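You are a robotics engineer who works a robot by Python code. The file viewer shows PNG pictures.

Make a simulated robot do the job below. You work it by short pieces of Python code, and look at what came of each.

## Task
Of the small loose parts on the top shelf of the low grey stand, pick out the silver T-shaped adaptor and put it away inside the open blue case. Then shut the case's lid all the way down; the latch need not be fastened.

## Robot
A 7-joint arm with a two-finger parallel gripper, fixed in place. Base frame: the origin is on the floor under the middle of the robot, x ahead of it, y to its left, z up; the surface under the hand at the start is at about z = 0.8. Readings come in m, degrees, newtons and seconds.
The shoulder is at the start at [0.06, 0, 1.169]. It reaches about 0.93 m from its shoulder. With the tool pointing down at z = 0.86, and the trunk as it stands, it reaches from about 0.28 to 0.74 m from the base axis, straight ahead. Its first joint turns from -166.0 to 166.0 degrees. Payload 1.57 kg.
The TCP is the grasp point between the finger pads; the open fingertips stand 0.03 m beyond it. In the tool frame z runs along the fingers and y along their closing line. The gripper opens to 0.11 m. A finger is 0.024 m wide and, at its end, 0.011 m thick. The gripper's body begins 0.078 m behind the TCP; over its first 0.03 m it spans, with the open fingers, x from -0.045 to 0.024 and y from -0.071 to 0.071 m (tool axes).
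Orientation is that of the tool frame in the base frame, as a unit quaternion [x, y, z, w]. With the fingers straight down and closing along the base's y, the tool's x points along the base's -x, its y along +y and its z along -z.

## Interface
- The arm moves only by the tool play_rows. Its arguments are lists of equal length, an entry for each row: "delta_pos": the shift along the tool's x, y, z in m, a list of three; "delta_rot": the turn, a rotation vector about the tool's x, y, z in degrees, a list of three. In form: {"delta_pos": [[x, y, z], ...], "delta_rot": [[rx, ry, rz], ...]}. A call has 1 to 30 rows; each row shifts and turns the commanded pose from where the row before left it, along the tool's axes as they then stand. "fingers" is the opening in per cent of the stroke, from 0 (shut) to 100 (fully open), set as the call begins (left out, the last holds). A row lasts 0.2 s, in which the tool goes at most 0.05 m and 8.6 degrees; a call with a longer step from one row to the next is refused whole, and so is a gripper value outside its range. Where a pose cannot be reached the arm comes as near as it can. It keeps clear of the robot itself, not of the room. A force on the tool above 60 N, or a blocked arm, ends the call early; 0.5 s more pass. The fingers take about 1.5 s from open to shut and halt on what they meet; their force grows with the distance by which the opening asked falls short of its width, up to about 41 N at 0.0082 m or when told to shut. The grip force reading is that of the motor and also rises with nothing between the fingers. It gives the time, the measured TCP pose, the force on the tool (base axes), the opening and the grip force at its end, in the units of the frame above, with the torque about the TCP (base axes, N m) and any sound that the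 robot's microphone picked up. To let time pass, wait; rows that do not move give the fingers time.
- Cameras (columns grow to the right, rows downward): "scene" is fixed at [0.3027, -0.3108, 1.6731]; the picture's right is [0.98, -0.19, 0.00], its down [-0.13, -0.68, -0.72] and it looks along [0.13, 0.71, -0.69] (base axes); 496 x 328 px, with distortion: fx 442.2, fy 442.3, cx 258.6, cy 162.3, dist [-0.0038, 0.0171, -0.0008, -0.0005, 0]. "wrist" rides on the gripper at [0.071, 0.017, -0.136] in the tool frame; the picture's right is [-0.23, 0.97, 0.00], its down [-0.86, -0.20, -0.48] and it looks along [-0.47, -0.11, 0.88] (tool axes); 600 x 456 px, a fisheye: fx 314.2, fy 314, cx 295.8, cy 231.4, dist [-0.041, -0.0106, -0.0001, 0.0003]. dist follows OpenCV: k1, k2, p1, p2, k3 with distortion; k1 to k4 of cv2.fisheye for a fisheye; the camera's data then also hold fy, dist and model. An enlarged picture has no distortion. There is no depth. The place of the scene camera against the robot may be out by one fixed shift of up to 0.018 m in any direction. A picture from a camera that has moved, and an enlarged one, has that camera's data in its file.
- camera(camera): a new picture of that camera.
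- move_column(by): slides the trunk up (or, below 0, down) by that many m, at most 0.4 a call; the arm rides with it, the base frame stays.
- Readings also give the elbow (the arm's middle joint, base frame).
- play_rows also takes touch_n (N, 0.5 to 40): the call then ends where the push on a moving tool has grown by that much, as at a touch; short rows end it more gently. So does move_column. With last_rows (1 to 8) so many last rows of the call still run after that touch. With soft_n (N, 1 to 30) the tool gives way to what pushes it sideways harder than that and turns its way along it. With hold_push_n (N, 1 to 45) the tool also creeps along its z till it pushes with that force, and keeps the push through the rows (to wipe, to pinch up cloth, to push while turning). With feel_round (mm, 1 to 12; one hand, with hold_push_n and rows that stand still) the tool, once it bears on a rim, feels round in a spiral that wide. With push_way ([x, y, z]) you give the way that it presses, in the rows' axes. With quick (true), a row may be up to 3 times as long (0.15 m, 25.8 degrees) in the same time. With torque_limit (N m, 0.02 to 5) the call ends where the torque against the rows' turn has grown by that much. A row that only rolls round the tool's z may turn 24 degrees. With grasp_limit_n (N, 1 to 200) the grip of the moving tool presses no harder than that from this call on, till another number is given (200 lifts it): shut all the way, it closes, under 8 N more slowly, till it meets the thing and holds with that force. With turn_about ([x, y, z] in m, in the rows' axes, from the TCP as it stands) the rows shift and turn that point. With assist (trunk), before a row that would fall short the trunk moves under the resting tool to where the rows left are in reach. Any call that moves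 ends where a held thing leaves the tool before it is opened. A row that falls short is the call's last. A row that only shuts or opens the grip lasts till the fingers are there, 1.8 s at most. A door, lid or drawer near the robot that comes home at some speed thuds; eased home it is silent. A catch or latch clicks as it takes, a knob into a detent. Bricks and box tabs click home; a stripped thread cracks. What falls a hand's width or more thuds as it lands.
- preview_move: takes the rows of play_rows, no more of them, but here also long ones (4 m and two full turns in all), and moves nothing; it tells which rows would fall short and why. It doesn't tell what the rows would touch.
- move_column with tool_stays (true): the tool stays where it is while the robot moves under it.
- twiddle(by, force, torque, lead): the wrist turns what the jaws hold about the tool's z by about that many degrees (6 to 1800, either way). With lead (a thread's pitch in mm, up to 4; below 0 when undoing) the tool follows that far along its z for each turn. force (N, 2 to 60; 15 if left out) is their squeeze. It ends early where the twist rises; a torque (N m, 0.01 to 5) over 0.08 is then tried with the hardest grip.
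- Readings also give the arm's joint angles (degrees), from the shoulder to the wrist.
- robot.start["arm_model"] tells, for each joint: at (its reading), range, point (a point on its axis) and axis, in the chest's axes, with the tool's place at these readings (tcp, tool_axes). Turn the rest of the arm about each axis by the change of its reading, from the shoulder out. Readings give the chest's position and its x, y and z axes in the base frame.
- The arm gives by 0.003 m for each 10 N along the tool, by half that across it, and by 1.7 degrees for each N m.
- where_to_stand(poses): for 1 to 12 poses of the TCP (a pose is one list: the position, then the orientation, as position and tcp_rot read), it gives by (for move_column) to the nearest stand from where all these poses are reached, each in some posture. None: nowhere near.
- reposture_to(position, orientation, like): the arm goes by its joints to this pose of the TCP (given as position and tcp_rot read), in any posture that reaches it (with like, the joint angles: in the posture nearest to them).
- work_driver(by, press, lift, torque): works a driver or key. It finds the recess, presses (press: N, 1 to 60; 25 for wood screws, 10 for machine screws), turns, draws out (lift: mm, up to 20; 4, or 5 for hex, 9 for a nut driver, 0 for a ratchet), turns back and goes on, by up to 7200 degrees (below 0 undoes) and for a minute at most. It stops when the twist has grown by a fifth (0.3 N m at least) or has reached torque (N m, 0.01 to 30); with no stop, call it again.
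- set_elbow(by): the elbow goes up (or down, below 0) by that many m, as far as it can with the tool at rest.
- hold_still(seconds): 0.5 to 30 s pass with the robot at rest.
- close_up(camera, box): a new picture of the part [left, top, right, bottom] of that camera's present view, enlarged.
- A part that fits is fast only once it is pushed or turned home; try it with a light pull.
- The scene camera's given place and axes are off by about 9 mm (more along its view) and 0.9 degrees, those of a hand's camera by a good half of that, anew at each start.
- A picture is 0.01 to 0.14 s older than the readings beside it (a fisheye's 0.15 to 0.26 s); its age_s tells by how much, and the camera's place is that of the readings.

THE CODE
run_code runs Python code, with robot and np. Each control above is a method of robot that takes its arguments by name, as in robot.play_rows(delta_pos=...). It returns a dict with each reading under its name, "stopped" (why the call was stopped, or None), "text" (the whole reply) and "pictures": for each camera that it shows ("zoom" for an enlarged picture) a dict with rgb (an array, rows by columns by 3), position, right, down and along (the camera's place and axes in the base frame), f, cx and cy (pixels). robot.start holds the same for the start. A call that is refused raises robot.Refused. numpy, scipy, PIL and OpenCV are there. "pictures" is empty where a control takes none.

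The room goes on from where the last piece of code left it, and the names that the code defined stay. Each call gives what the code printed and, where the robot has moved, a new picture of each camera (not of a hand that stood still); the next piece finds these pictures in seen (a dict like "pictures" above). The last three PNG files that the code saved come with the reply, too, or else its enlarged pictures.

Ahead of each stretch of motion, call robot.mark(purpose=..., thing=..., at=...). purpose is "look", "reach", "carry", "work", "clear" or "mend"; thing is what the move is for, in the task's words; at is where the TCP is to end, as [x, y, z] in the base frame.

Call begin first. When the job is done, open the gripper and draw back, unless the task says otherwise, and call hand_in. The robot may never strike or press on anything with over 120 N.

Request:
begin()

```text
The code runs in /workdir/runs/start0.
clock: 0.0
position: [0.3707, 0.3088, 1.2719]
tcp_rot: [-0.001, 1.0, 0.0, -0.001]
wrist_force: [-0.6, 0.7, 0.3]
moment: [0.01, 0.02, -0.02]
width: 0.1101
grip_force: 0.1
joint angles: [-41.9, 9.2, -6.3, 87.0, -17.3, 90.0, 59.2]
elbow: [0.1121, 0.0474, 1.4775]
trunk travel left (down, up): [-0.576, 0.014]
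chest position: [-0.0008, -0.0001, 1.1694]
chest axes: [[1.0, 0.0, 0.0], [0.0, 1.0, -0.0001], [0.0, 0.0001, 1.0]]
at 0 s; pictures: scene, wrist
```

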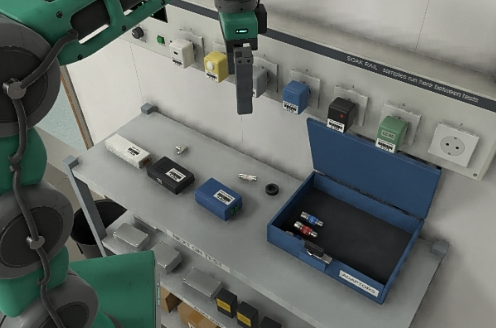

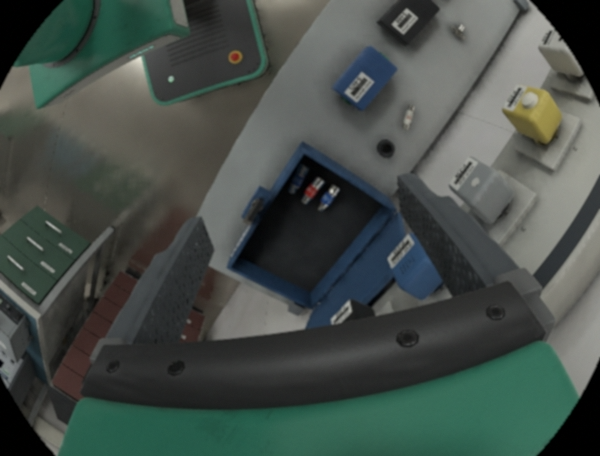

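```python
print(robot.start.keys())
print(robot.start['arm_model'])
for k,p in robot.start['pictures'].items():
    print(k,{a:b for a,b in p.items() if a!='rgb'})
from PIL import Image
z1=robot.close_up(camera='scene',box=[150,120,300,220])
z2=robot.close_up(camera='scene',box=[250,105,460,320])
z3=robot.close_up(camera='wrist',box=[360,0,500,170])
for z in (z1,z2,z3):
    print({a:b for a,b in z['pictures']['zoom'].items() if a!='rgb'}, z['pictures']['zoom']['rgb'].shape)
```

```text
dict_keys(['stopped', 'text', 'clock', 'position', 'tcp_rot', 'wrist_force', 'moment', 'width', 'grip_force', 'joint angles', 'elbow', 'trunk travel left (down, up)', 'chest position', 'chest axes', 'pictures', 'arm_model'])
{'at': [-41.95, 9.24, -6.25, 87.04, -17.27, 89.97, 59.22], 'range': [[-164.0, 164.0], [-84.0, 118.0], [-26.0, 95.0], [2.0, 147.0], [-84.0, 84.0], [-115.0, 115.0], [-172.0, 172.0]], 'point': [[0.06, -0.0001, -0.164], [0.06, -0.0001, 0.0001], [0.0787, 0.0166, 0.1545], [0.1123, 0.0468, 0.3087], [0.3301, 0.2426, 0.3457], [0.3697, 0.309, 0.3457], [0.3697, 0.309, 0.2757]], 'axis': [[0.0, 0.0001, -1.0], [-0.6685, 0.7437, 0.0001], [-0.6685, 0.7437, 0.0001], [-0.6685, 0.7437, 0.0001], [-0.0003, -0.0002, -1.0], [-0.8591, 0.5118, 0.0002], [-0.0001, 0.0002, -1.0]], 'slides': [False, False, False, False, False, False, False], 'tcp': [0.3697, 0.3091, 0.1027], 'tool_axes': [[-1.0, 0.0, 0.0001], [0.0, 1.0, 0.0002], [-0.0001, 0.0002, -1.0]]}
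scene {'position': array([ 0.3027, -0.3108,  1.6731]), 'right': array([ 0.9825, -0.1864,  0.    ]), 'down': array([-0.1294, -0.6823, -0.7195]), 'along': array([ 0.1341,  0.7069, -0.6945]), 'f': 442.2, 'cx': 258.6, 'cy': 162.3, 'fy': 442.3, 'dist': array([-0.0038,  0.0171, -0.0008, -0.0005,  0.    ]), 'model': 'radial', 'age_s': 0.054}
wrist {'position': array([0.2987, 0.3269, 1.4066]), 'right': array([2.279e-01, 9.736e-01, 3.000e-04]), 'down': array([ 0.8541, -0.2   ,  0.4802]), 'along': array([ 0.4677, -0.1092, -0.8771]), 'f': 314.2, 'cx': 295.8, 'cy': 231.4, 'fy': 314.0, 'dist': array([-0.041 , -0.0106, -0.0001,  0.0003]), 'model': 'fisheye', 'age_s': 0.179}
{'position': array([ 0.3027, -0.3108,  1.6731]), 'right': array([ 0.9825, -0.1864,  0.    ]), 'down': array([-0.1294, -0.6823, -0.7195]), 'along': array([ 0.1341,  0.7069, -0.6945]), 'f': 1434.3, 'cx': 356.9, 'cy': 136.9, 'age_s': 0.054} (324, 496, 3)
{'position': array([ 0.3027, -0.3108,  1.6731]), 'right': array([ 0.9825, -0.1864,  0.    ]), 'down': array([-0.1294, -0.6823, -0.7195]), 'along': array([ 0.1341,  0.7069, -0.6945]), 'f': 666.6, 'cx': 106.3, 'cy': 86.2, 'age_s': 0.054} (324, 496, 3)
{'position': array([0.2987, 0.3269, 1.4066]), 'right': array([2.279e-01, 9.736e-01, 3.000e-04]), 'down': array([ 0.8541, -0.2   ,  0.4802]), 'along': array([ 0.4677, -0.1092, -0.8771]), 'f': 555.2, 'cx': -72.6, 'cy': 711.7, 'age_s': 0.179} (600, 600, 3)
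at 0 s; pictures: 002_zoom.png, 003_zoom.png, 004_zoom.png
```

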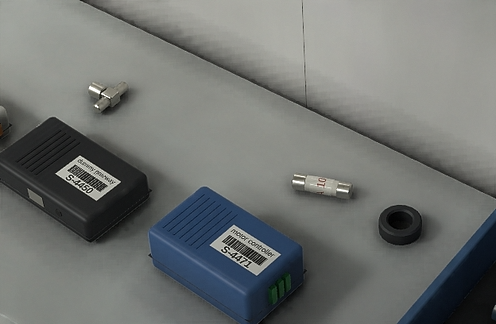

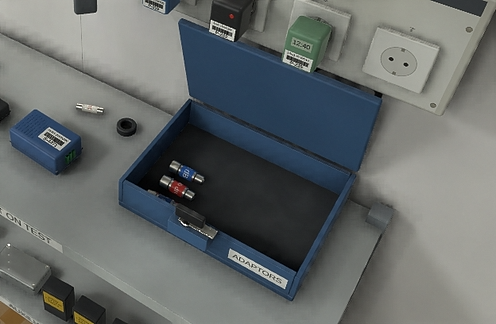

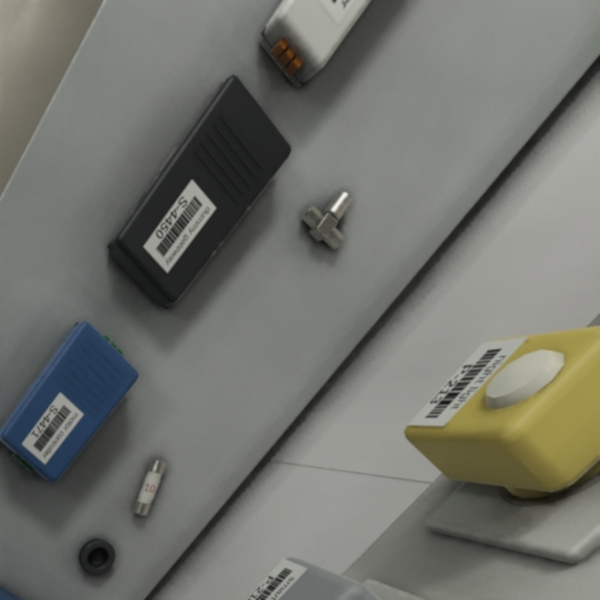

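```python
import cv2
from scipy.spatial.transform import Rotation as R
def ray(p,u,v):
    m=p.get('model')
    K=np.array([[p['f'],0,p['cx']],[0,p.get('fy',p['f']),p['cy']],[0,0,1.]])
    pt=np.array([[[u,v]]],float)
    if m=='fisheye':
        x,y=cv2.fisheye.undistortPoints(pt,K,np.array(p['dist'],float))[0,0]
    elif m=='radial':
        x,y=cv2.undistortPoints(pt,K,np.array(p['dist'],float))[0,0]
    else:
        x,y=(u-p['cx'])/p['f'],(v-p['cy'])/p['f']
    d=x*np.array(p['right'])+y*np.array(p['down'])+np.array(p['along'])
    return np.array(p['position']),d/np.linalg.norm(d)
def proj(p,X):
    X=np.atleast_2d(np.array(X,float))-p['position']
    c=np.stack([X@p['right'],X@p['down'],X@p['along']],1)
    K=np.array([[p['f'],0,p['cx']],[0,p.get('fy',p['f']),p['cy']],[0,0,1.]])
    m=p.get('model')
    if m=='fisheye':
        return cv2.fisheye.projectPoints(c[None],np.zeros(3),np.zeros(3),K,np.array(p['dist'],float))[0][0]
    d=np.array(p['dist'],float) if m=='radial' else np.zeros(5)
    return cv2.projectPoints(c,np.zeros(3),np.zeros(3),K,d)[0][:,0]
def onz(p,u,v,z):
    o,d=ray(p,u,v); return o+d*(z-o[2])/d[2]
def tri(*obs):
    A=np.zeros((3,3));b=np.zeros(3);rs=[]
    for p,u,v in obs:
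        o,d=ray(p,u,v);M=np.eye(3)-np.outer(d,d);A+=M;b+=M@o;rs.append((o,M))
    X=np.linalg.solve(A,b)
    return X.round(4),[round(float(np.linalg.norm(M@(X-o))),4) for o,M in rs]
def zoom(cam,box,name=None,scale=2):
    p=robot.close_up(camera=cam,box=box)['pictures']['zoom']
    if name:
        im=Image.fromarray(p['rgb']);im.resize((im.width*scale,im.height*scale),Image.LANCZOS).save(name)
    return p
S0=robot.start['pictures']['scene'];W0=robot.start['pictures']['wrist']
Z1,Z2,Z3=[z['pictures']['zoom'] for z in (z1,z2,z3)]
print('T',tri((Z1,110,96),(Z3,324,228)))
print('fuse',tri((Z1,322,186),(Z3,150,488)))
print('ring',tri((Z1,401,219),(Z3,97,556)))
A=zoom('scene',[255,165,405,315],'a.png')
B=zoom('wrist',[215,130,435,340],'b.png',scale=2)
C=zoom('scene',[270,70,490,230],'c.png')
```

```text
T (array([0.2528, 0.6906, 0.7849]), [0.0086, 0.0086])
fuse (array([0.4285, 0.5378, 0.7846]), [0.0048, 0.0048])
ring (array([0.4838, 0.4751, 0.7975]), [0.0056, 0.0056])
at 0 s; pictures: a.png, b.png, c.png
```

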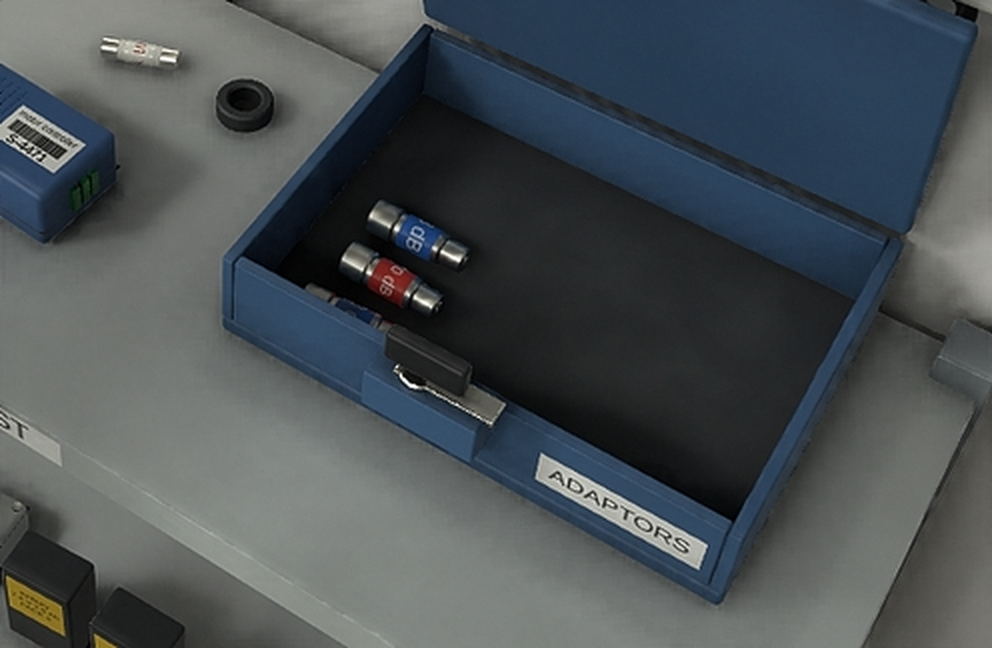

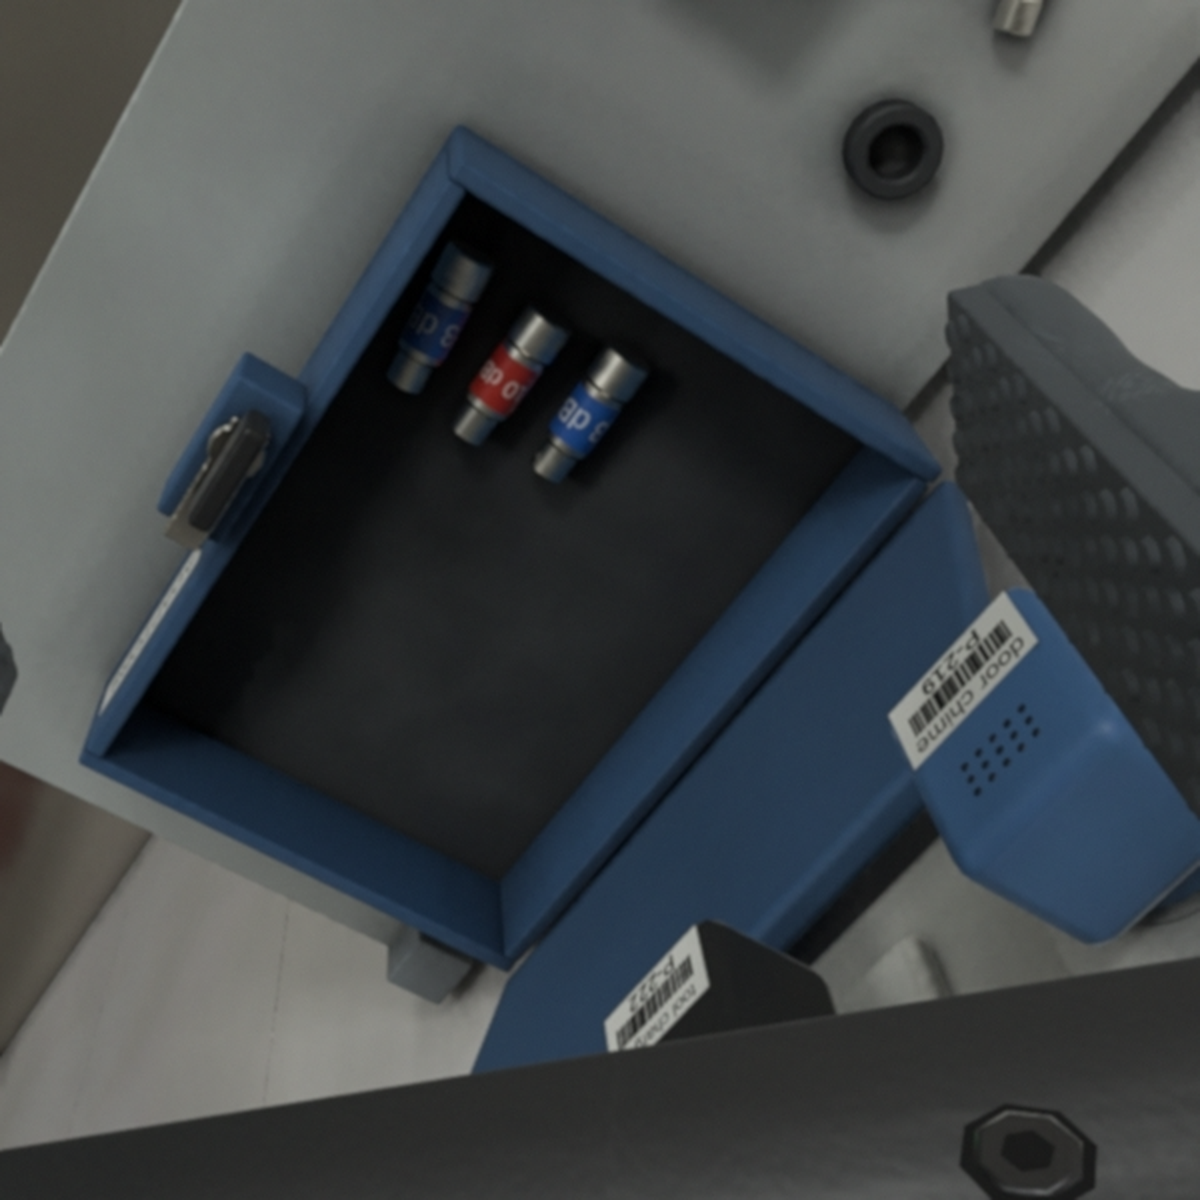

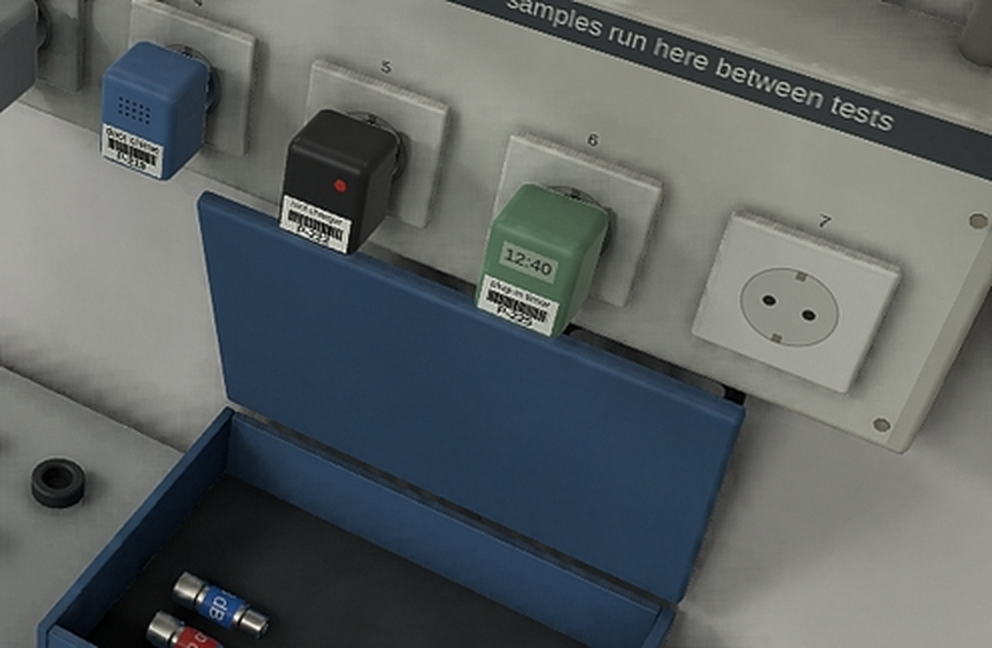

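```python
def h(p,u,v,s=2): return (p,(u+.5)/s-.5,(v+.5)/s-.5)
print('FL',tri(h(A,224,258),h(B,458,127)))
print('FR',tri(h(A,743,540),h(B,82,755)))
print('BL',tri(h(A,426,25),h(B,940,468)))
print('BR',tri(h(A,905,238),h(B,508,968)))
print('ring',tri(h(A,245,97),h(B,894,148)))
print('red',tri(h(A,390,280),h(B,506,380)))
print('blue',tri(h(A,418,235),h(B,586,418)))
print('blueplug label BL',tri(h(C,102,160),h(B,1003,592)))
print('blueplug label BR',tri(h(C,160,179),h(B,888,715)))
print('blk label BL',tri(h(C,280,227),h(B,695,925)))
print('blk label BR',tri(h(C,345,254),h(B,604,1020)))
print('post',tri(h(A,960,320),h(B,410,930)))
D=zoom('scene',[380,135,460,190],'a.png')
E=zoom('scene',[290,95,370,150],'b.png')
F=zoom('scene',[120,10,300,170],'c.png')
```

```text
FL (array([0.4301, 0.3116, 0.8539]), [0.011, 0.011])
FR (array([0.6419, 0.0962, 0.8648]), [0.0032, 0.0032])
BL (array([0.5973, 0.47  , 0.847 ]), [0.002, 0.002])
BR (array([0.8   , 0.2501, 0.8649]), [0.0009, 0.0009])
ring (array([0.4832, 0.4749, 0.7987]), [0.0053, 0.0053])
red (array([0.5322, 0.3073, 0.8192]), [0.0024, 0.0024])
blue (array([0.5567, 0.3361, 0.8177]), [0.0023, 0.0023])
blueplug label BL (array([0.4922, 0.4152, 1.1056]), [0.0001, 0.0001])
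blueplug label BR (array([0.5153, 0.3859, 1.1118]), [0.0002, 0.0002])
blk label BL (array([0.5626, 0.3332, 1.1164]), [0.0006, 0.0006])
blk label BR (array([0.5866, 0.306 , 1.1181]), [0.0008, 0.0008])
post (array([0.8076, 0.2057, 0.8359]), [0.0131, 0.0131])
at 0 s; pictures: a.png, b.png, c.png
```

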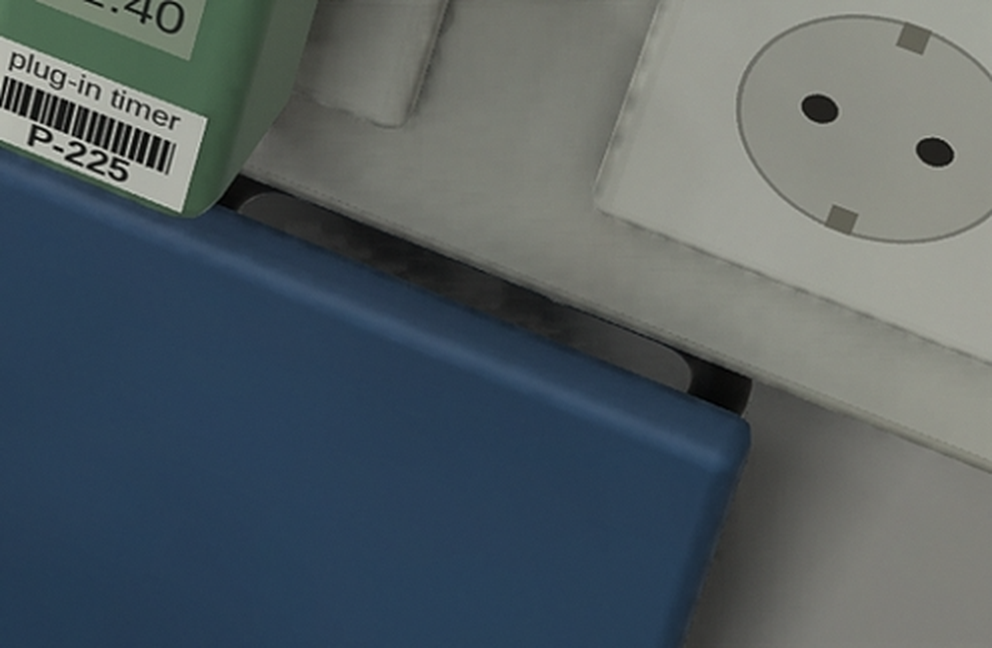

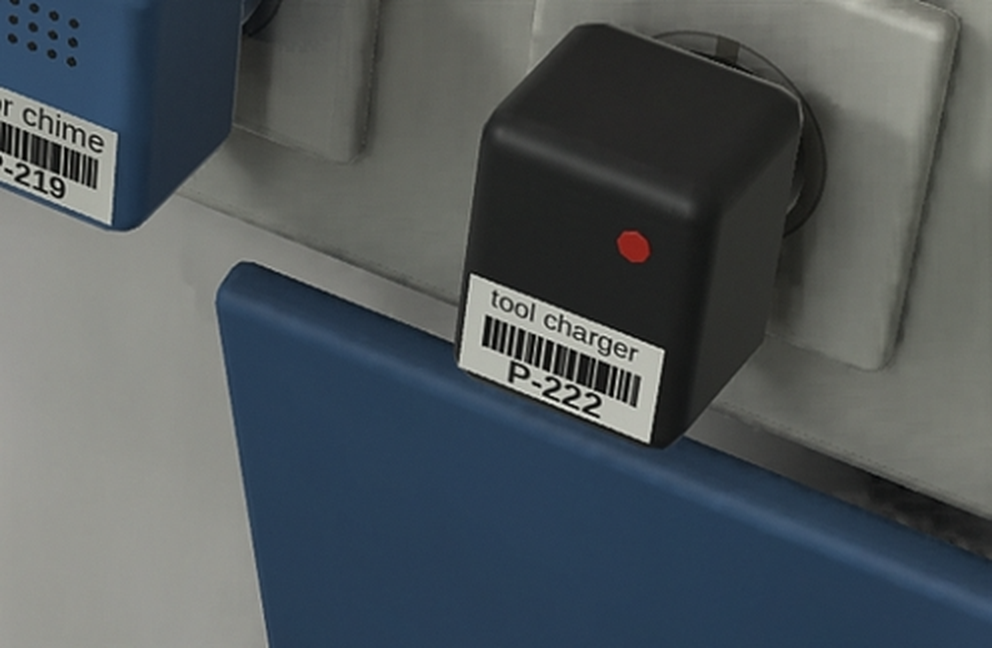

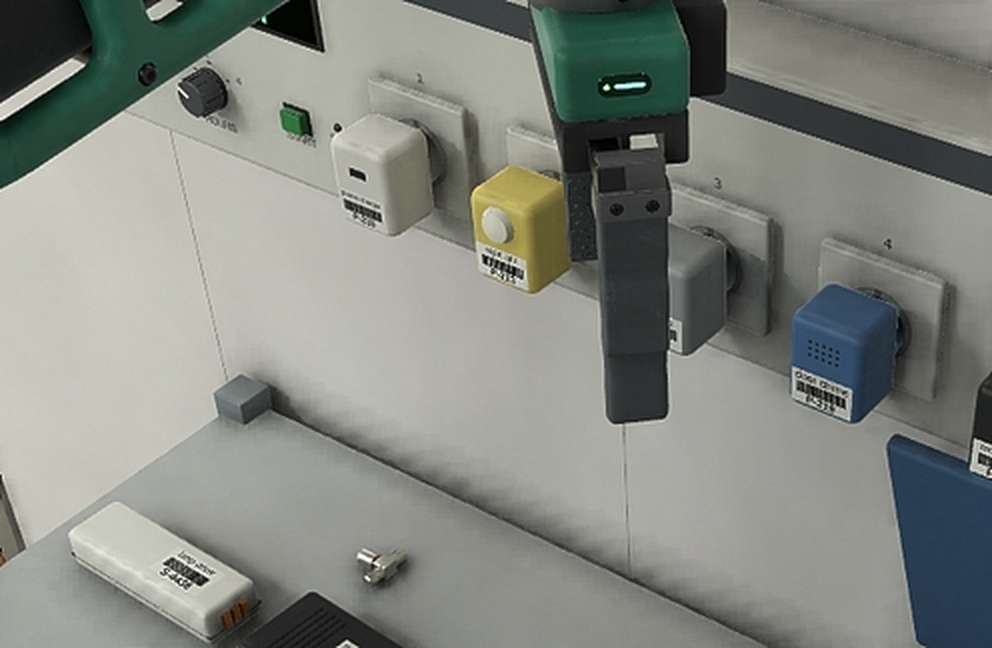

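```python
st=robot.start
P0=np.array(st['position']);R0=R.from_quat(st['tcp_rot']).as_matrix()
tips=np.array([[sx*0.012,sy*yy,0.03] for sy in(-1,1) for yy in (0.055,0.066) for sx in (1,-1)])
Wt=P0+tips@R0.T
print(np.c_[tips,proj(F,Wt)*2+.5,proj(W0,Wt),proj(B,Wt)*2+.5].round(3))
th=np.radians(42.5);ea=np.array([np.cos(th),np.sin(th),0]);eb=np.array([-np.sin(th),np.cos(th),0]);ez=np.array([0,0,1.])
def ab(X): X=np.array(X);return np.array([X@ea,X@eb,X[2]]).round(4)
def onplane(o_d,n,c):
    o,d=o_d;return o+d*(c-o@n)/(d@n)
for n,o in dict(FL=h(A,224,258),FR=h(A,743,540),BL=h(A,426,25),BR=h(A,905,238),wFL=h(B,458,127),wFR=h(B,82,755),wBL=h(B,940,468),wBR=h(B,508,968)).items():
    print(n,ab(onz(*o,0.86)))
bl=ab(onz(*h(A,426,25),0.86))[1];br=ab(onz(*h(A,905,238),0.86))[1]
print('lid TL',ab(onplane(ray(*h(E,218,298)),eb,bl)),ab(onplane(ray(*h(E,240,262)),eb,bl)))
print('lid TR',ab(onplane(ray(*h(D,728,478)),eb,br)),ab(onplane(ray(*h(D,750,425)),eb,br)))
G=zoom('wrist',[160,195,240,275],'a.png',1)
H=zoom('wrist',[375,155,455,235],'b.png',1)
I=zoom('wrist',[290,190,470,340],'c.png',2)
```

```text
[[ 1.20000e-02 -5.50000e-02  3.00000e-02  5.66046e+02  4.08585e+02
   1.99380e+02  2.09362e+02 -6.42370e+01  4.66430e+02]
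 [-1.20000e-02 -5.50000e-02  3.00000e-02  6.26242e+02  4.01704e+02
   2.12826e+02  2.43034e+02  8.61300e+00  6.36708e+02]
 [ 1.20000e-02 -6.60000e-02  3.00000e-02  5.69950e+02  4.25532e+02
   1.83650e+02  2.13429e+02 -1.51340e+02  4.85906e+02]
 [-1.20000e-02 -6.60000e-02  3.00000e-02  6.30795e+02  4.18496e+02
   1.97521e+02  2.46303e+02 -7.38640e+01  6.53978e+02]
 [ 1.20000e-02  5.50000e-02  3.00000e-02  5.31266e+02  2.57602e+02
   3.83961e+02  1.68462e+02  8.75720e+02  2.56259e+02]
 [-1.20000e-02  5.50000e-02  3.00000e-02  5.85662e+02  2.52031e+02
   3.88585e+02  2.06305e+02  8.94562e+02  4.51194e+02]
 [ 1.20000e-02  6.60000e-02  3.00000e-02  5.28163e+02  2.44134e+02
   4.02048e+02  1.65125e+02  9.77208e+02  2.33566e+02]
 [-1.20000e-02  6.60000e-02  3.00000e-02  5.82041e+02  2.38673e+02
   4.05736e+02  2.02801e+02  9.89773e+02  4.31257e+02]]
FL [ 0.5336 -0.0693  0.86  ]
FR [ 0.5448 -0.3636  0.86  ]
BL [ 0.7485 -0.0632  0.86  ]
BR [ 0.7645 -0.3558  0.86  ]
wFL [ 0.518  -0.0527  0.86  ]
wFR [ 0.5365 -0.3638  0.86  ]
wBL [ 0.7486 -0.0538  0.86  ]
wBR [ 0.7606 -0.3589  0.86  ]
lid TL [ 0.6837 -0.0632  1.0682] [ 0.6907 -0.0632  1.0722]
lid TR [ 0.7102 -0.3558  1.053 ] [ 0.7107 -0.3558  1.0651]
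at 0 s; pictures: a.png, b.png, c.png
```

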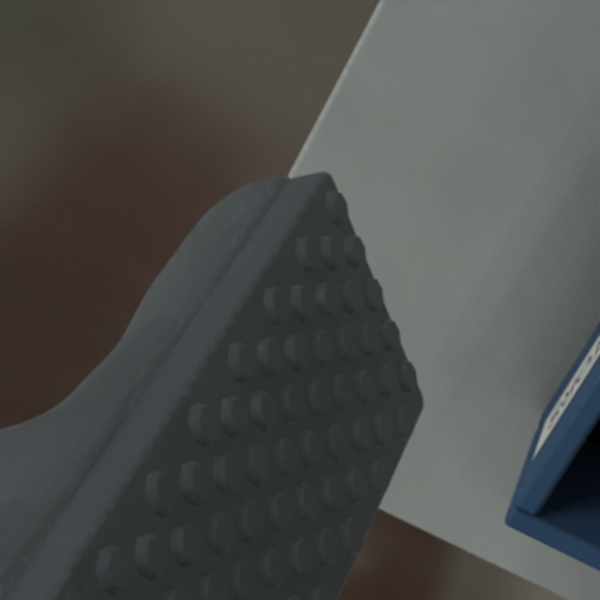

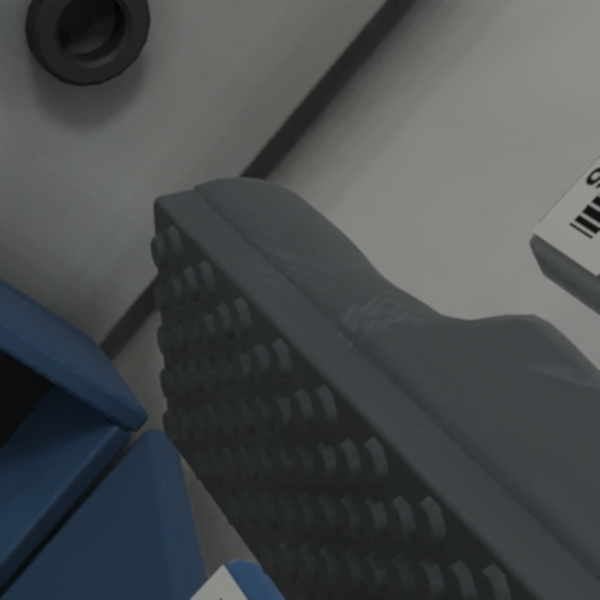

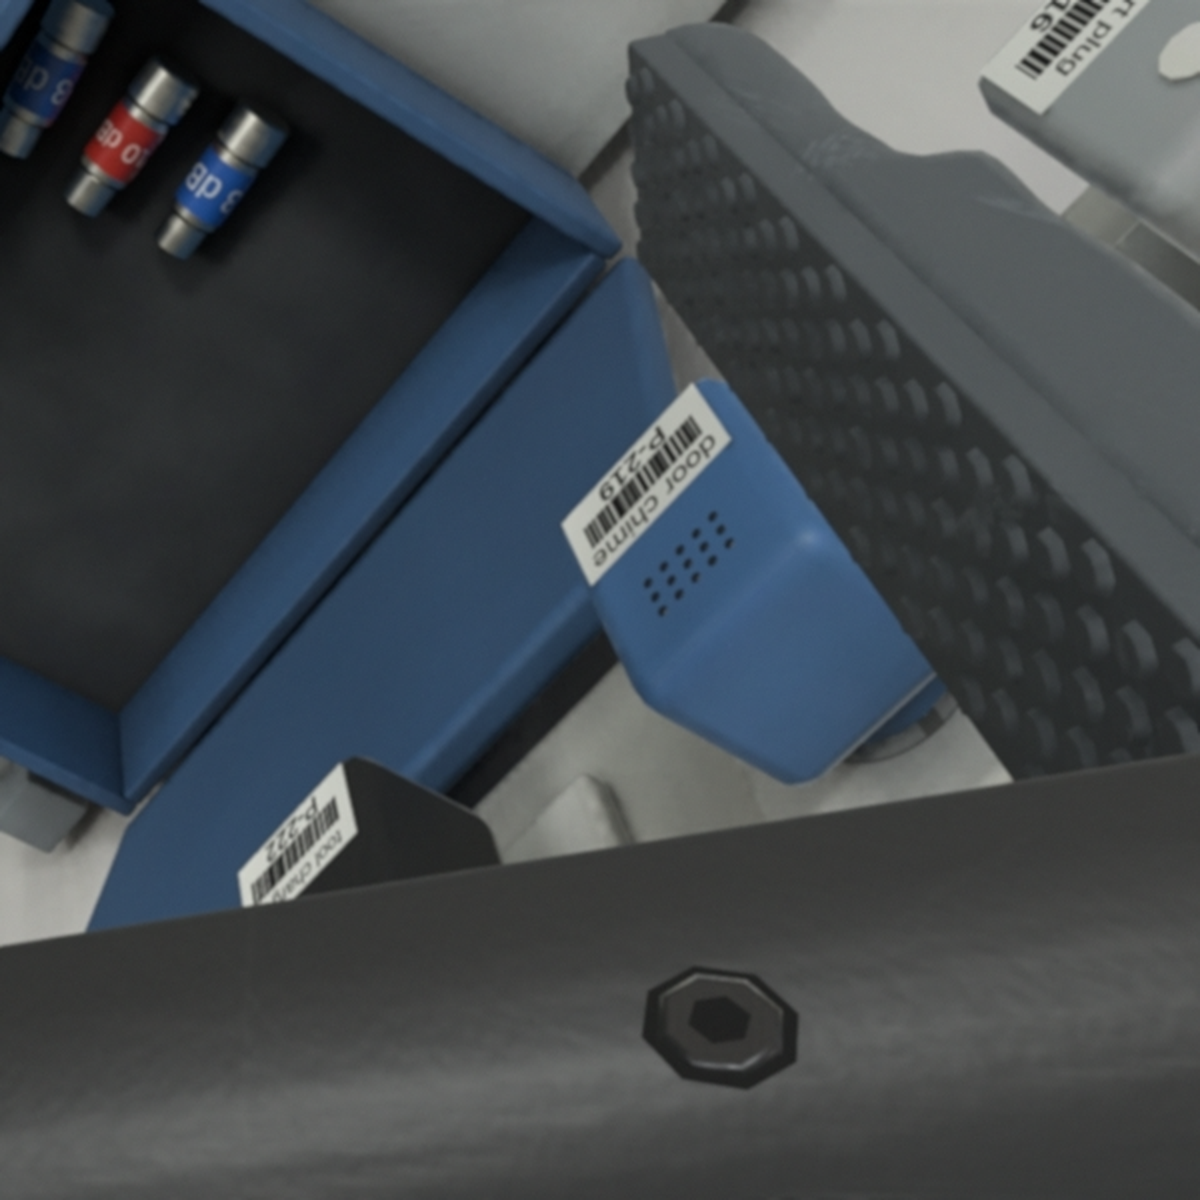

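```python
np.set_printoptions(suppress=True,linewidth=160)
J=zoom('scene',[160,136,202,164],'a.png',2)
K_=zoom('wrist',[440,10,480,50],'b.png',1)
L=zoom('wrist',[440,20,600,240],'c.png',2)
print('back edge',[ab(onz(*o,0.8)) for o in [h(F,280,418),h(F,630,578),(Z1,305,108),(Z1,490,196),h(A,900,322)]])
print('back edge w',[ab(onz(*o,0.8)) for o in [(Z3,590,62),(Z3,150,596),h(B,1190,68)]])
```

```text
back edge [array([0.7242, 0.5063, 0.8   ]), array([0.7433, 0.1686, 0.8   ]), array([0.7399, 0.1672, 0.8   ]), array([ 0.7475, -0.0248,  0.8   ]), array([ 0.7611, -0.3705,  0.8   ])]
back edge w [array([0.7269, 0.5132, 0.8   ]), array([0.7509, 0.0271, 0.8   ]), array([0.7444, 0.1128, 0.8   ])]
at 0 s; pictures: a.png, b.png, c.png
```

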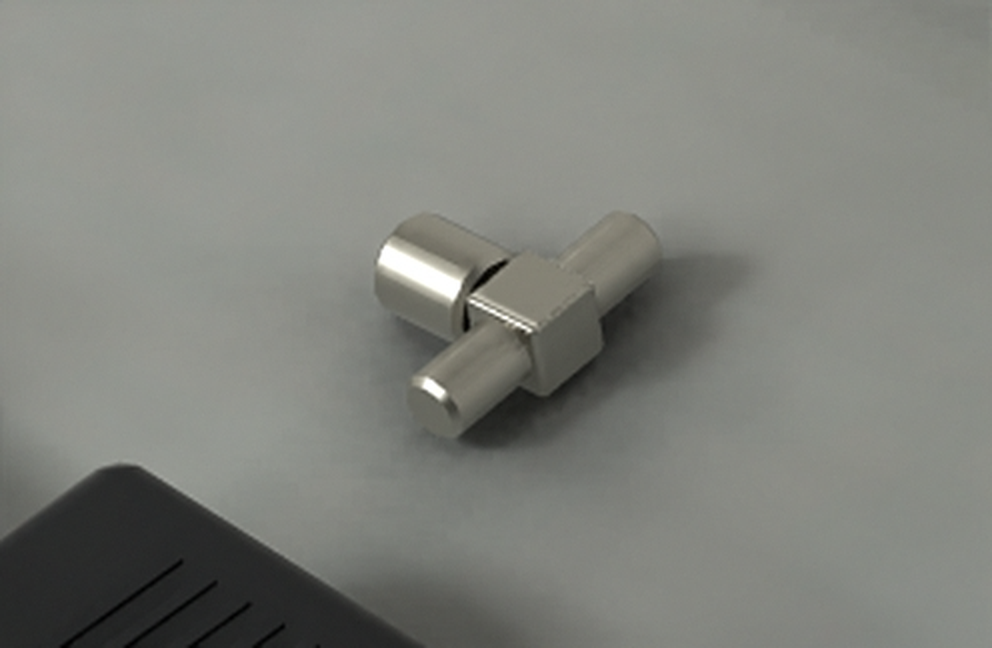

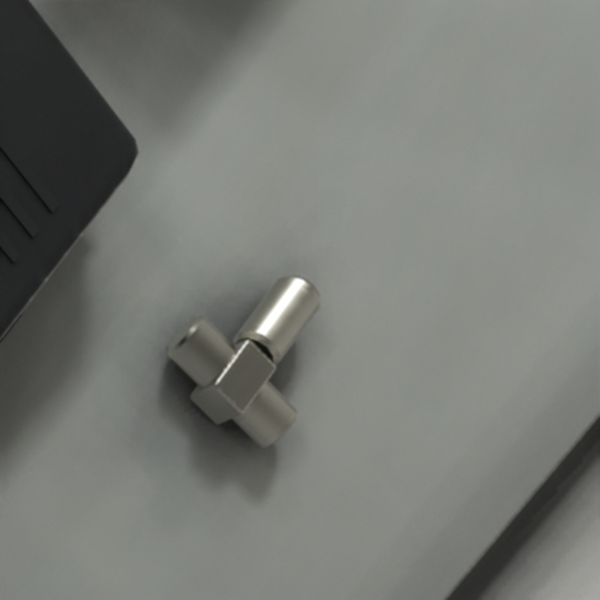

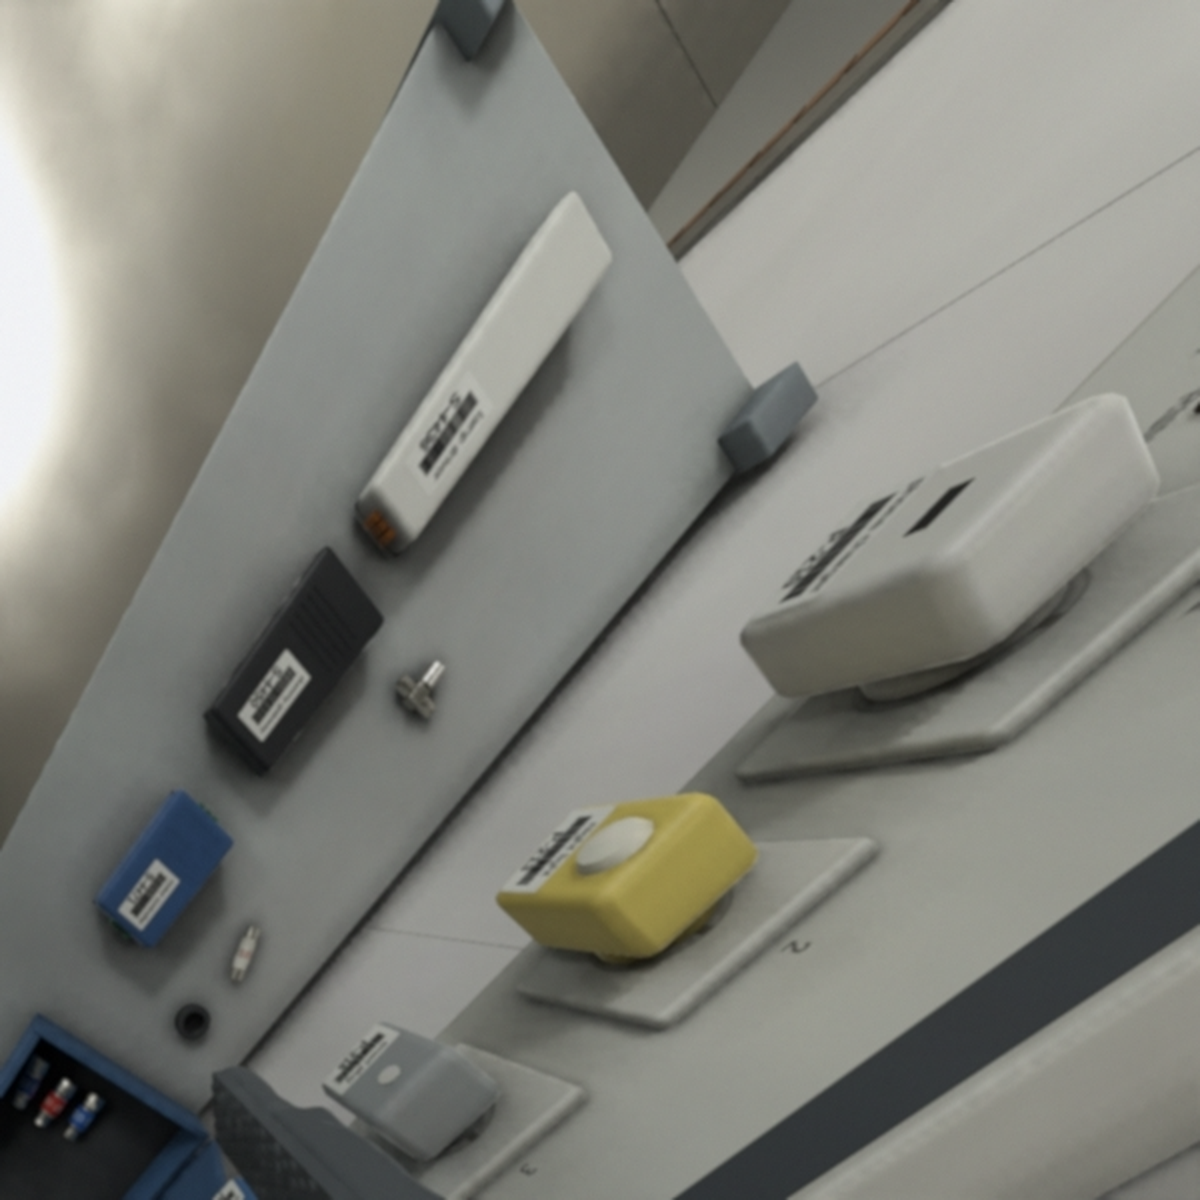

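```python
th=np.radians(45);ea=np.array([np.cos(th),np.sin(th),0]);eb=np.array([-np.sin(th),np.cos(th),0])
def W(a,b,z): return a*ea+b*eb+z*ez
for n,o,z in [('near',h(J,432,408),.807),('far',h(J,636,240),.807),('c1',h(J,468,299),.814),('c2',h(J,529,251),.814),('c3',h(J,594,284),.814),('c4',h(J,533,333),.814),('stem',h(J,408,258),.807),
   ('w c1',(K_,216,383),.814),('w c2',(K_,249,339),.814),('w c3',(K_,275,367),.814),('w c4',(K_,242,411),.814),('w near',(K_,186,338),.807),('w far',(K_,281,428),.807),('blackbox',h(J,125,465),.83)]:
    print(n,ab(onz(*o,z)))
print('yellow btn',ab(tri(h(F,495,225),h(L,610,840))[0]),tri(h(F,495,225),h(L,610,840))[1])
print('white usb',ab(tri(h(F,357,174),h(L,938,508))[0]))
print('white BR',ab(tri(h(F,388,235),h(L,742,637))[0]))
print('yellow BR',ab(tri(h(F,528,293),h(L,498,897))[0]))
print('blue',ab([0.4922, 0.4152, 1.1056]),ab([0.5866, 0.306 , 1.1181]))
def ori(yaw,tilt,roll=0):
    # yaw: heading of the direction the fingers lean to; tilt from straight down; roll about tool z
    base=np.array([[-1,0,0],[0,1,0],[0,0,-1.]])
    return R.from_euler('z',yaw,degrees=True)*R.from_euler('y',-tilt,degrees=True)*R.from_matrix(base)*R.from_euler('z',roll,degrees=True)
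am=robot.start['arm_model']
def fk(q,chest=np.array([0,0,1.1694])):
    Rm=np.eye(3);t=np.zeros(3);pts=[]
    for i in range(7):
        p=np.array(am['point'][i]);a=np.array(am['axis'][i]);a=a/np.linalg.norm(a)
        pts.append(Rm@p+t+chest)
        r=R.from_rotvec(a*np.radians(q[i]-am['at'][i])).as_matrix()
        t=t+Rm@(p-r@p);Rm=Rm@r
    return np.array(pts),Rm@np.array(am['tcp'])+t+chest,Rm@np.array(am['tool_axes']).T
print(ori(45,20).as_matrix().round(3))
```

```text
near [0.6354 0.2827 0.807 ]
far [0.6734 0.2823 0.807 ]
c1 [0.6477 0.2866 0.814 ]
c2 [0.6588 0.2862 0.814 ]
c3 [0.6587 0.2754 0.814 ]
c4 [0.6476 0.2757 0.814 ]
stem [0.6546 0.3039 0.807 ]
w c1 [0.6469 0.3002 0.814 ]
w c2 [0.647  0.3111 0.814 ]
w c3 [0.6579 0.311  0.814 ]
w c4 [0.6579 0.2999 0.814 ]
w near [0.6344 0.3055 0.807 ]
w far [0.6728 0.3066 0.807 ]
blackbox [0.59   0.2874 0.83  ]
yellow btn [0.6604 0.164  1.1239] [0.0066, 0.0066]
white usb [0.6537 0.2674 1.1317]
white BR [0.6614 0.2526 1.0886]
yellow BR [0.6586 0.1382 1.0896]
blue [ 0.6416 -0.0544  1.1056] [ 0.6312 -0.1984  1.1181]
[[-0.664 -0.707  0.242]
 [-0.664  0.707  0.242]
 [-0.342 -0.    -0.94 ]]
at 0 s; pictures: none, as the robot has not moved
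```

```python
from scipy.spatial.transform import Slerp
from math import comb
cur={'p':np.array(st['position']),'R':R.from_quat(st['tcp_rot']),'r':st}
def rows_from(poses,p=None,Rr=None):
    p=cur['p'] if p is None else p;Rr=cur['R'] if Rr is None else Rr
    dp=[];dr=[]
    for q,Q in poses:
        dp.append(Rr.inv().apply(q-p).tolist());dr.append((Rr.inv()*Q).as_rotvec(degrees=True).tolist());p,Rr=q,Q
    return dict(delta_pos=dp,delta_rot=dr)
def prof(n,ramp=3):
    v=np.array([min(1,(i+.7)/ramp,(n-i-.3)/ramp) for i in range(n)]);return np.cumsum(v)/v.sum()
def bez(ctrl,Q,vmax=0.04,wmax=7,ramp=3,p=None,Rr=None,rot_end=1.0):
    p=cur['p'] if p is None else p;Rr=cur['R'] if Rr is None else Rr
    c=np.array([p]+list(ctrl));k=len(c)-1;t=np.linspace(0,1,400)[:,None]
    pts=sum(comb(k,i)*t**i*(1-t)**(k-i)*c[i] for i in range(k+1))
    s=np.r_[0,np.cumsum(np.linalg.norm(np.diff(pts,axis=0),axis=1))]
    sl=Slerp([0,1],R.concatenate([Rr,Q]));ang=np.degrees((Rr.inv()*Q).magnitude())
    for n in range(1,90):
        f=prof(n,ramp);m=np.diff(np.r_[0,f]).max()
        if m*s[-1]<=vmax and m*ang/rot_end<=wmax:break
    return [(np.array([np.interp(x*s[-1],s,pts[:,j]) for j in range(3)]),sl(min(1,x/rot_end))) for x in f]
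def play(poses,**kw):
    r=robot.play_rows(**rows_from(poses),**kw)
    cur['cmd']=poses[-1];upd(r);return r
def upd(r):
    cur['p']=np.array(r['position']);cur['R']=R.from_quat(r['tcp_rot']);cur['r']=r
    print(r['text']);print('ab',ab(cur['p']))
Qg=ori(45,20);zg=Qg.apply([0,0,1])
tip=W(0.652,0.302,0.806);Pg=tip-0.03*zg;Ppre=Pg-0.08*zg
path=bez([W(0.50,0.27,1.13),Ppre],Qg,vmax=0.045,rot_end=0.85)
print(len(path),[ab(p) for p,_ in path])
print(robot.preview_move(**rows_from(path+[(Pg,Qg)]))['text'])
print(robot.where_to_stand(poses=[list(Pg)+list(Qg.as_quat()),list(Ppre)+list(Qg.as_quat())])['text'])
```

```text
15 [array([ 0.4811, -0.0345,  1.2676]), array([ 0.4828, -0.012 ,  1.257 ]), array([0.486 , 0.023 , 1.2391]), array([0.4907, 0.0611, 1.2177]), array([0.4966, 0.0979, 1.1944]), array([0.5038, 0.1332, 1.1693]), array([0.5125, 0.1665, 1.142 ]), array([0.5229, 0.1974, 1.1126]), array([0.535 , 0.2253, 1.081 ]), array([0.5489, 0.2497, 1.0472]), array([0.5646, 0.27  , 1.0116]), array([0.5819, 0.2858, 0.9745]), array([0.5987, 0.2961, 0.9402]), array([0.6097, 0.3006, 0.9184]), array([0.6144, 0.302 , 0.9094])]
every row is in reach
by: 0.0
at 0 s; pictures: scene, wrist
```

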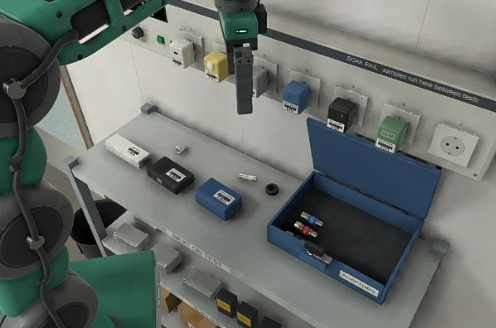

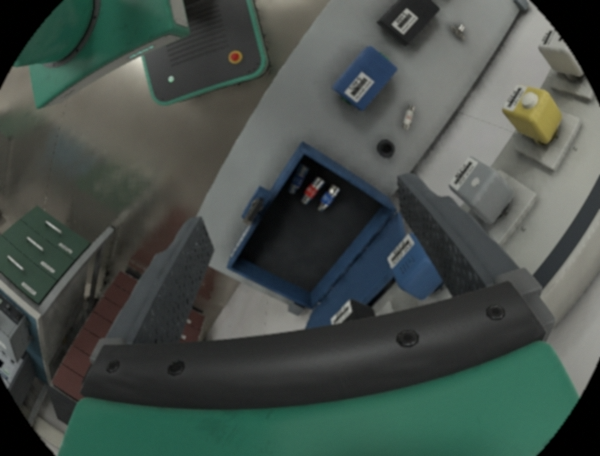

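```python
robot.mark(purpose='reach',thing='silver T-shaped adaptor',at=Pg.tolist())
r=play(path,fingers=55)
W1=robot.camera(camera='wrist')['pictures']['wrist'];S1=robot.camera(camera='scene')['pictures']['scene'];r1=r
u,v=proj(W1,W(0.653,0.30,0.807))[0];print(u,v)
T1=zoom('wrist',[int(u-50),int(v-50),int(u+50),int(v+50)],'a.png',2)
T1s=zoom('scene',[120,70,240,170],'b.png',2)
```

```text
clock: 3.5
position: [0.2225, 0.649, 0.9071]
tcp_rot: [-0.375, 0.91, 0.064, 0.163]
wrist_force: [-0.1, -0.7, 0.6]
moment: [-0.02, 0.0, -0.03]
width: 0.0609
grip_force: 0.0
joint angles: [-82.2, 51.8, 6.8, 66.3, 15.7, 37.9, 25.8]
elbow: [0.0938, 0.2763, 1.3133]
joints allow a turn about the tool's z of: [140.0, -190.0]
trunk travel left (down, up): [-0.576, 0.014]
chest position: [0.0, 0.0, 1.1688]
chest axes: [[1.0, 0.0, 0.0], [0.0, 1.0, -0.0003], [0.0, 0.0003, 1.0]]
ab [0.6162 0.3016 0.9071]
297.18009221988007 169.66218114065404
at 4 s; pictures: scene, wrist, a.png, b.png
```

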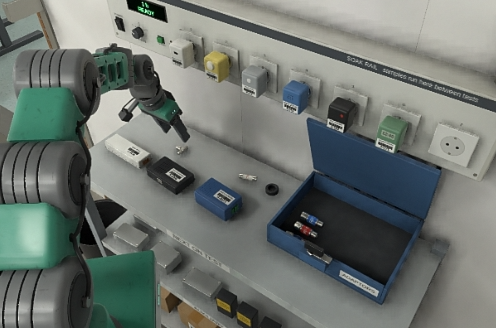

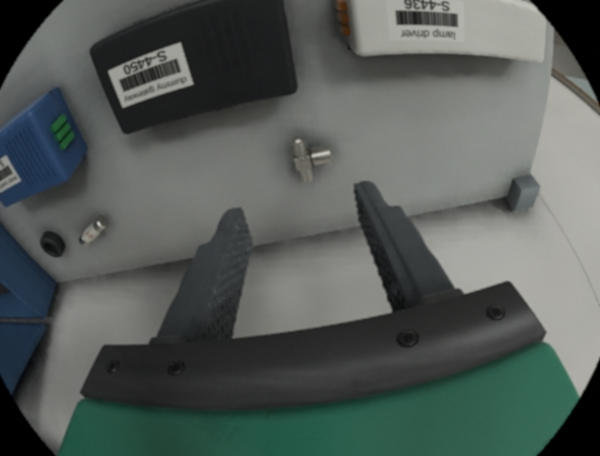

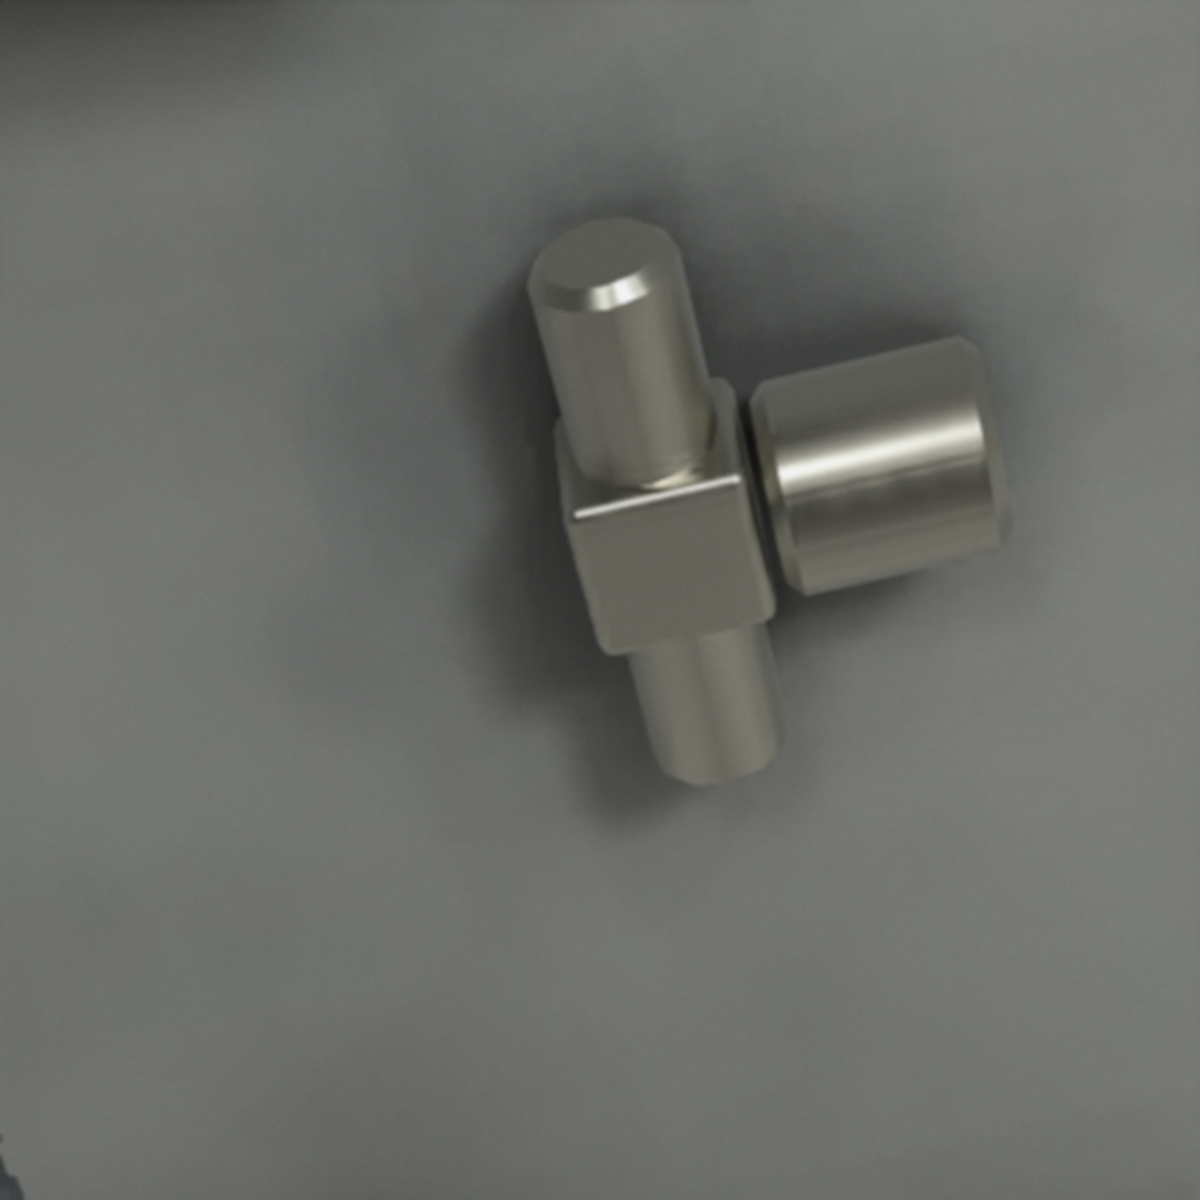

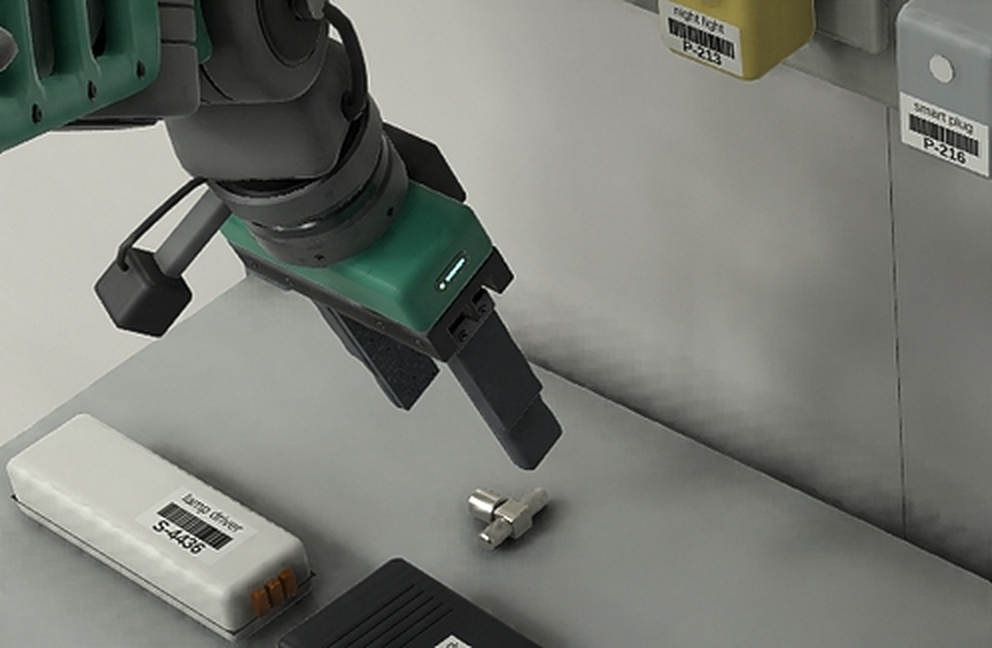

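```python
M1=zoom('wrist',[195,160,415,300],'a.png',2)
N1=zoom('wrist',[0,200,120,420],'b.png',2)
O1=zoom('wrist',[85,10,225,140],'c.png',2)
```

```text
at 4 s; pictures: a.png, b.png, c.png
```

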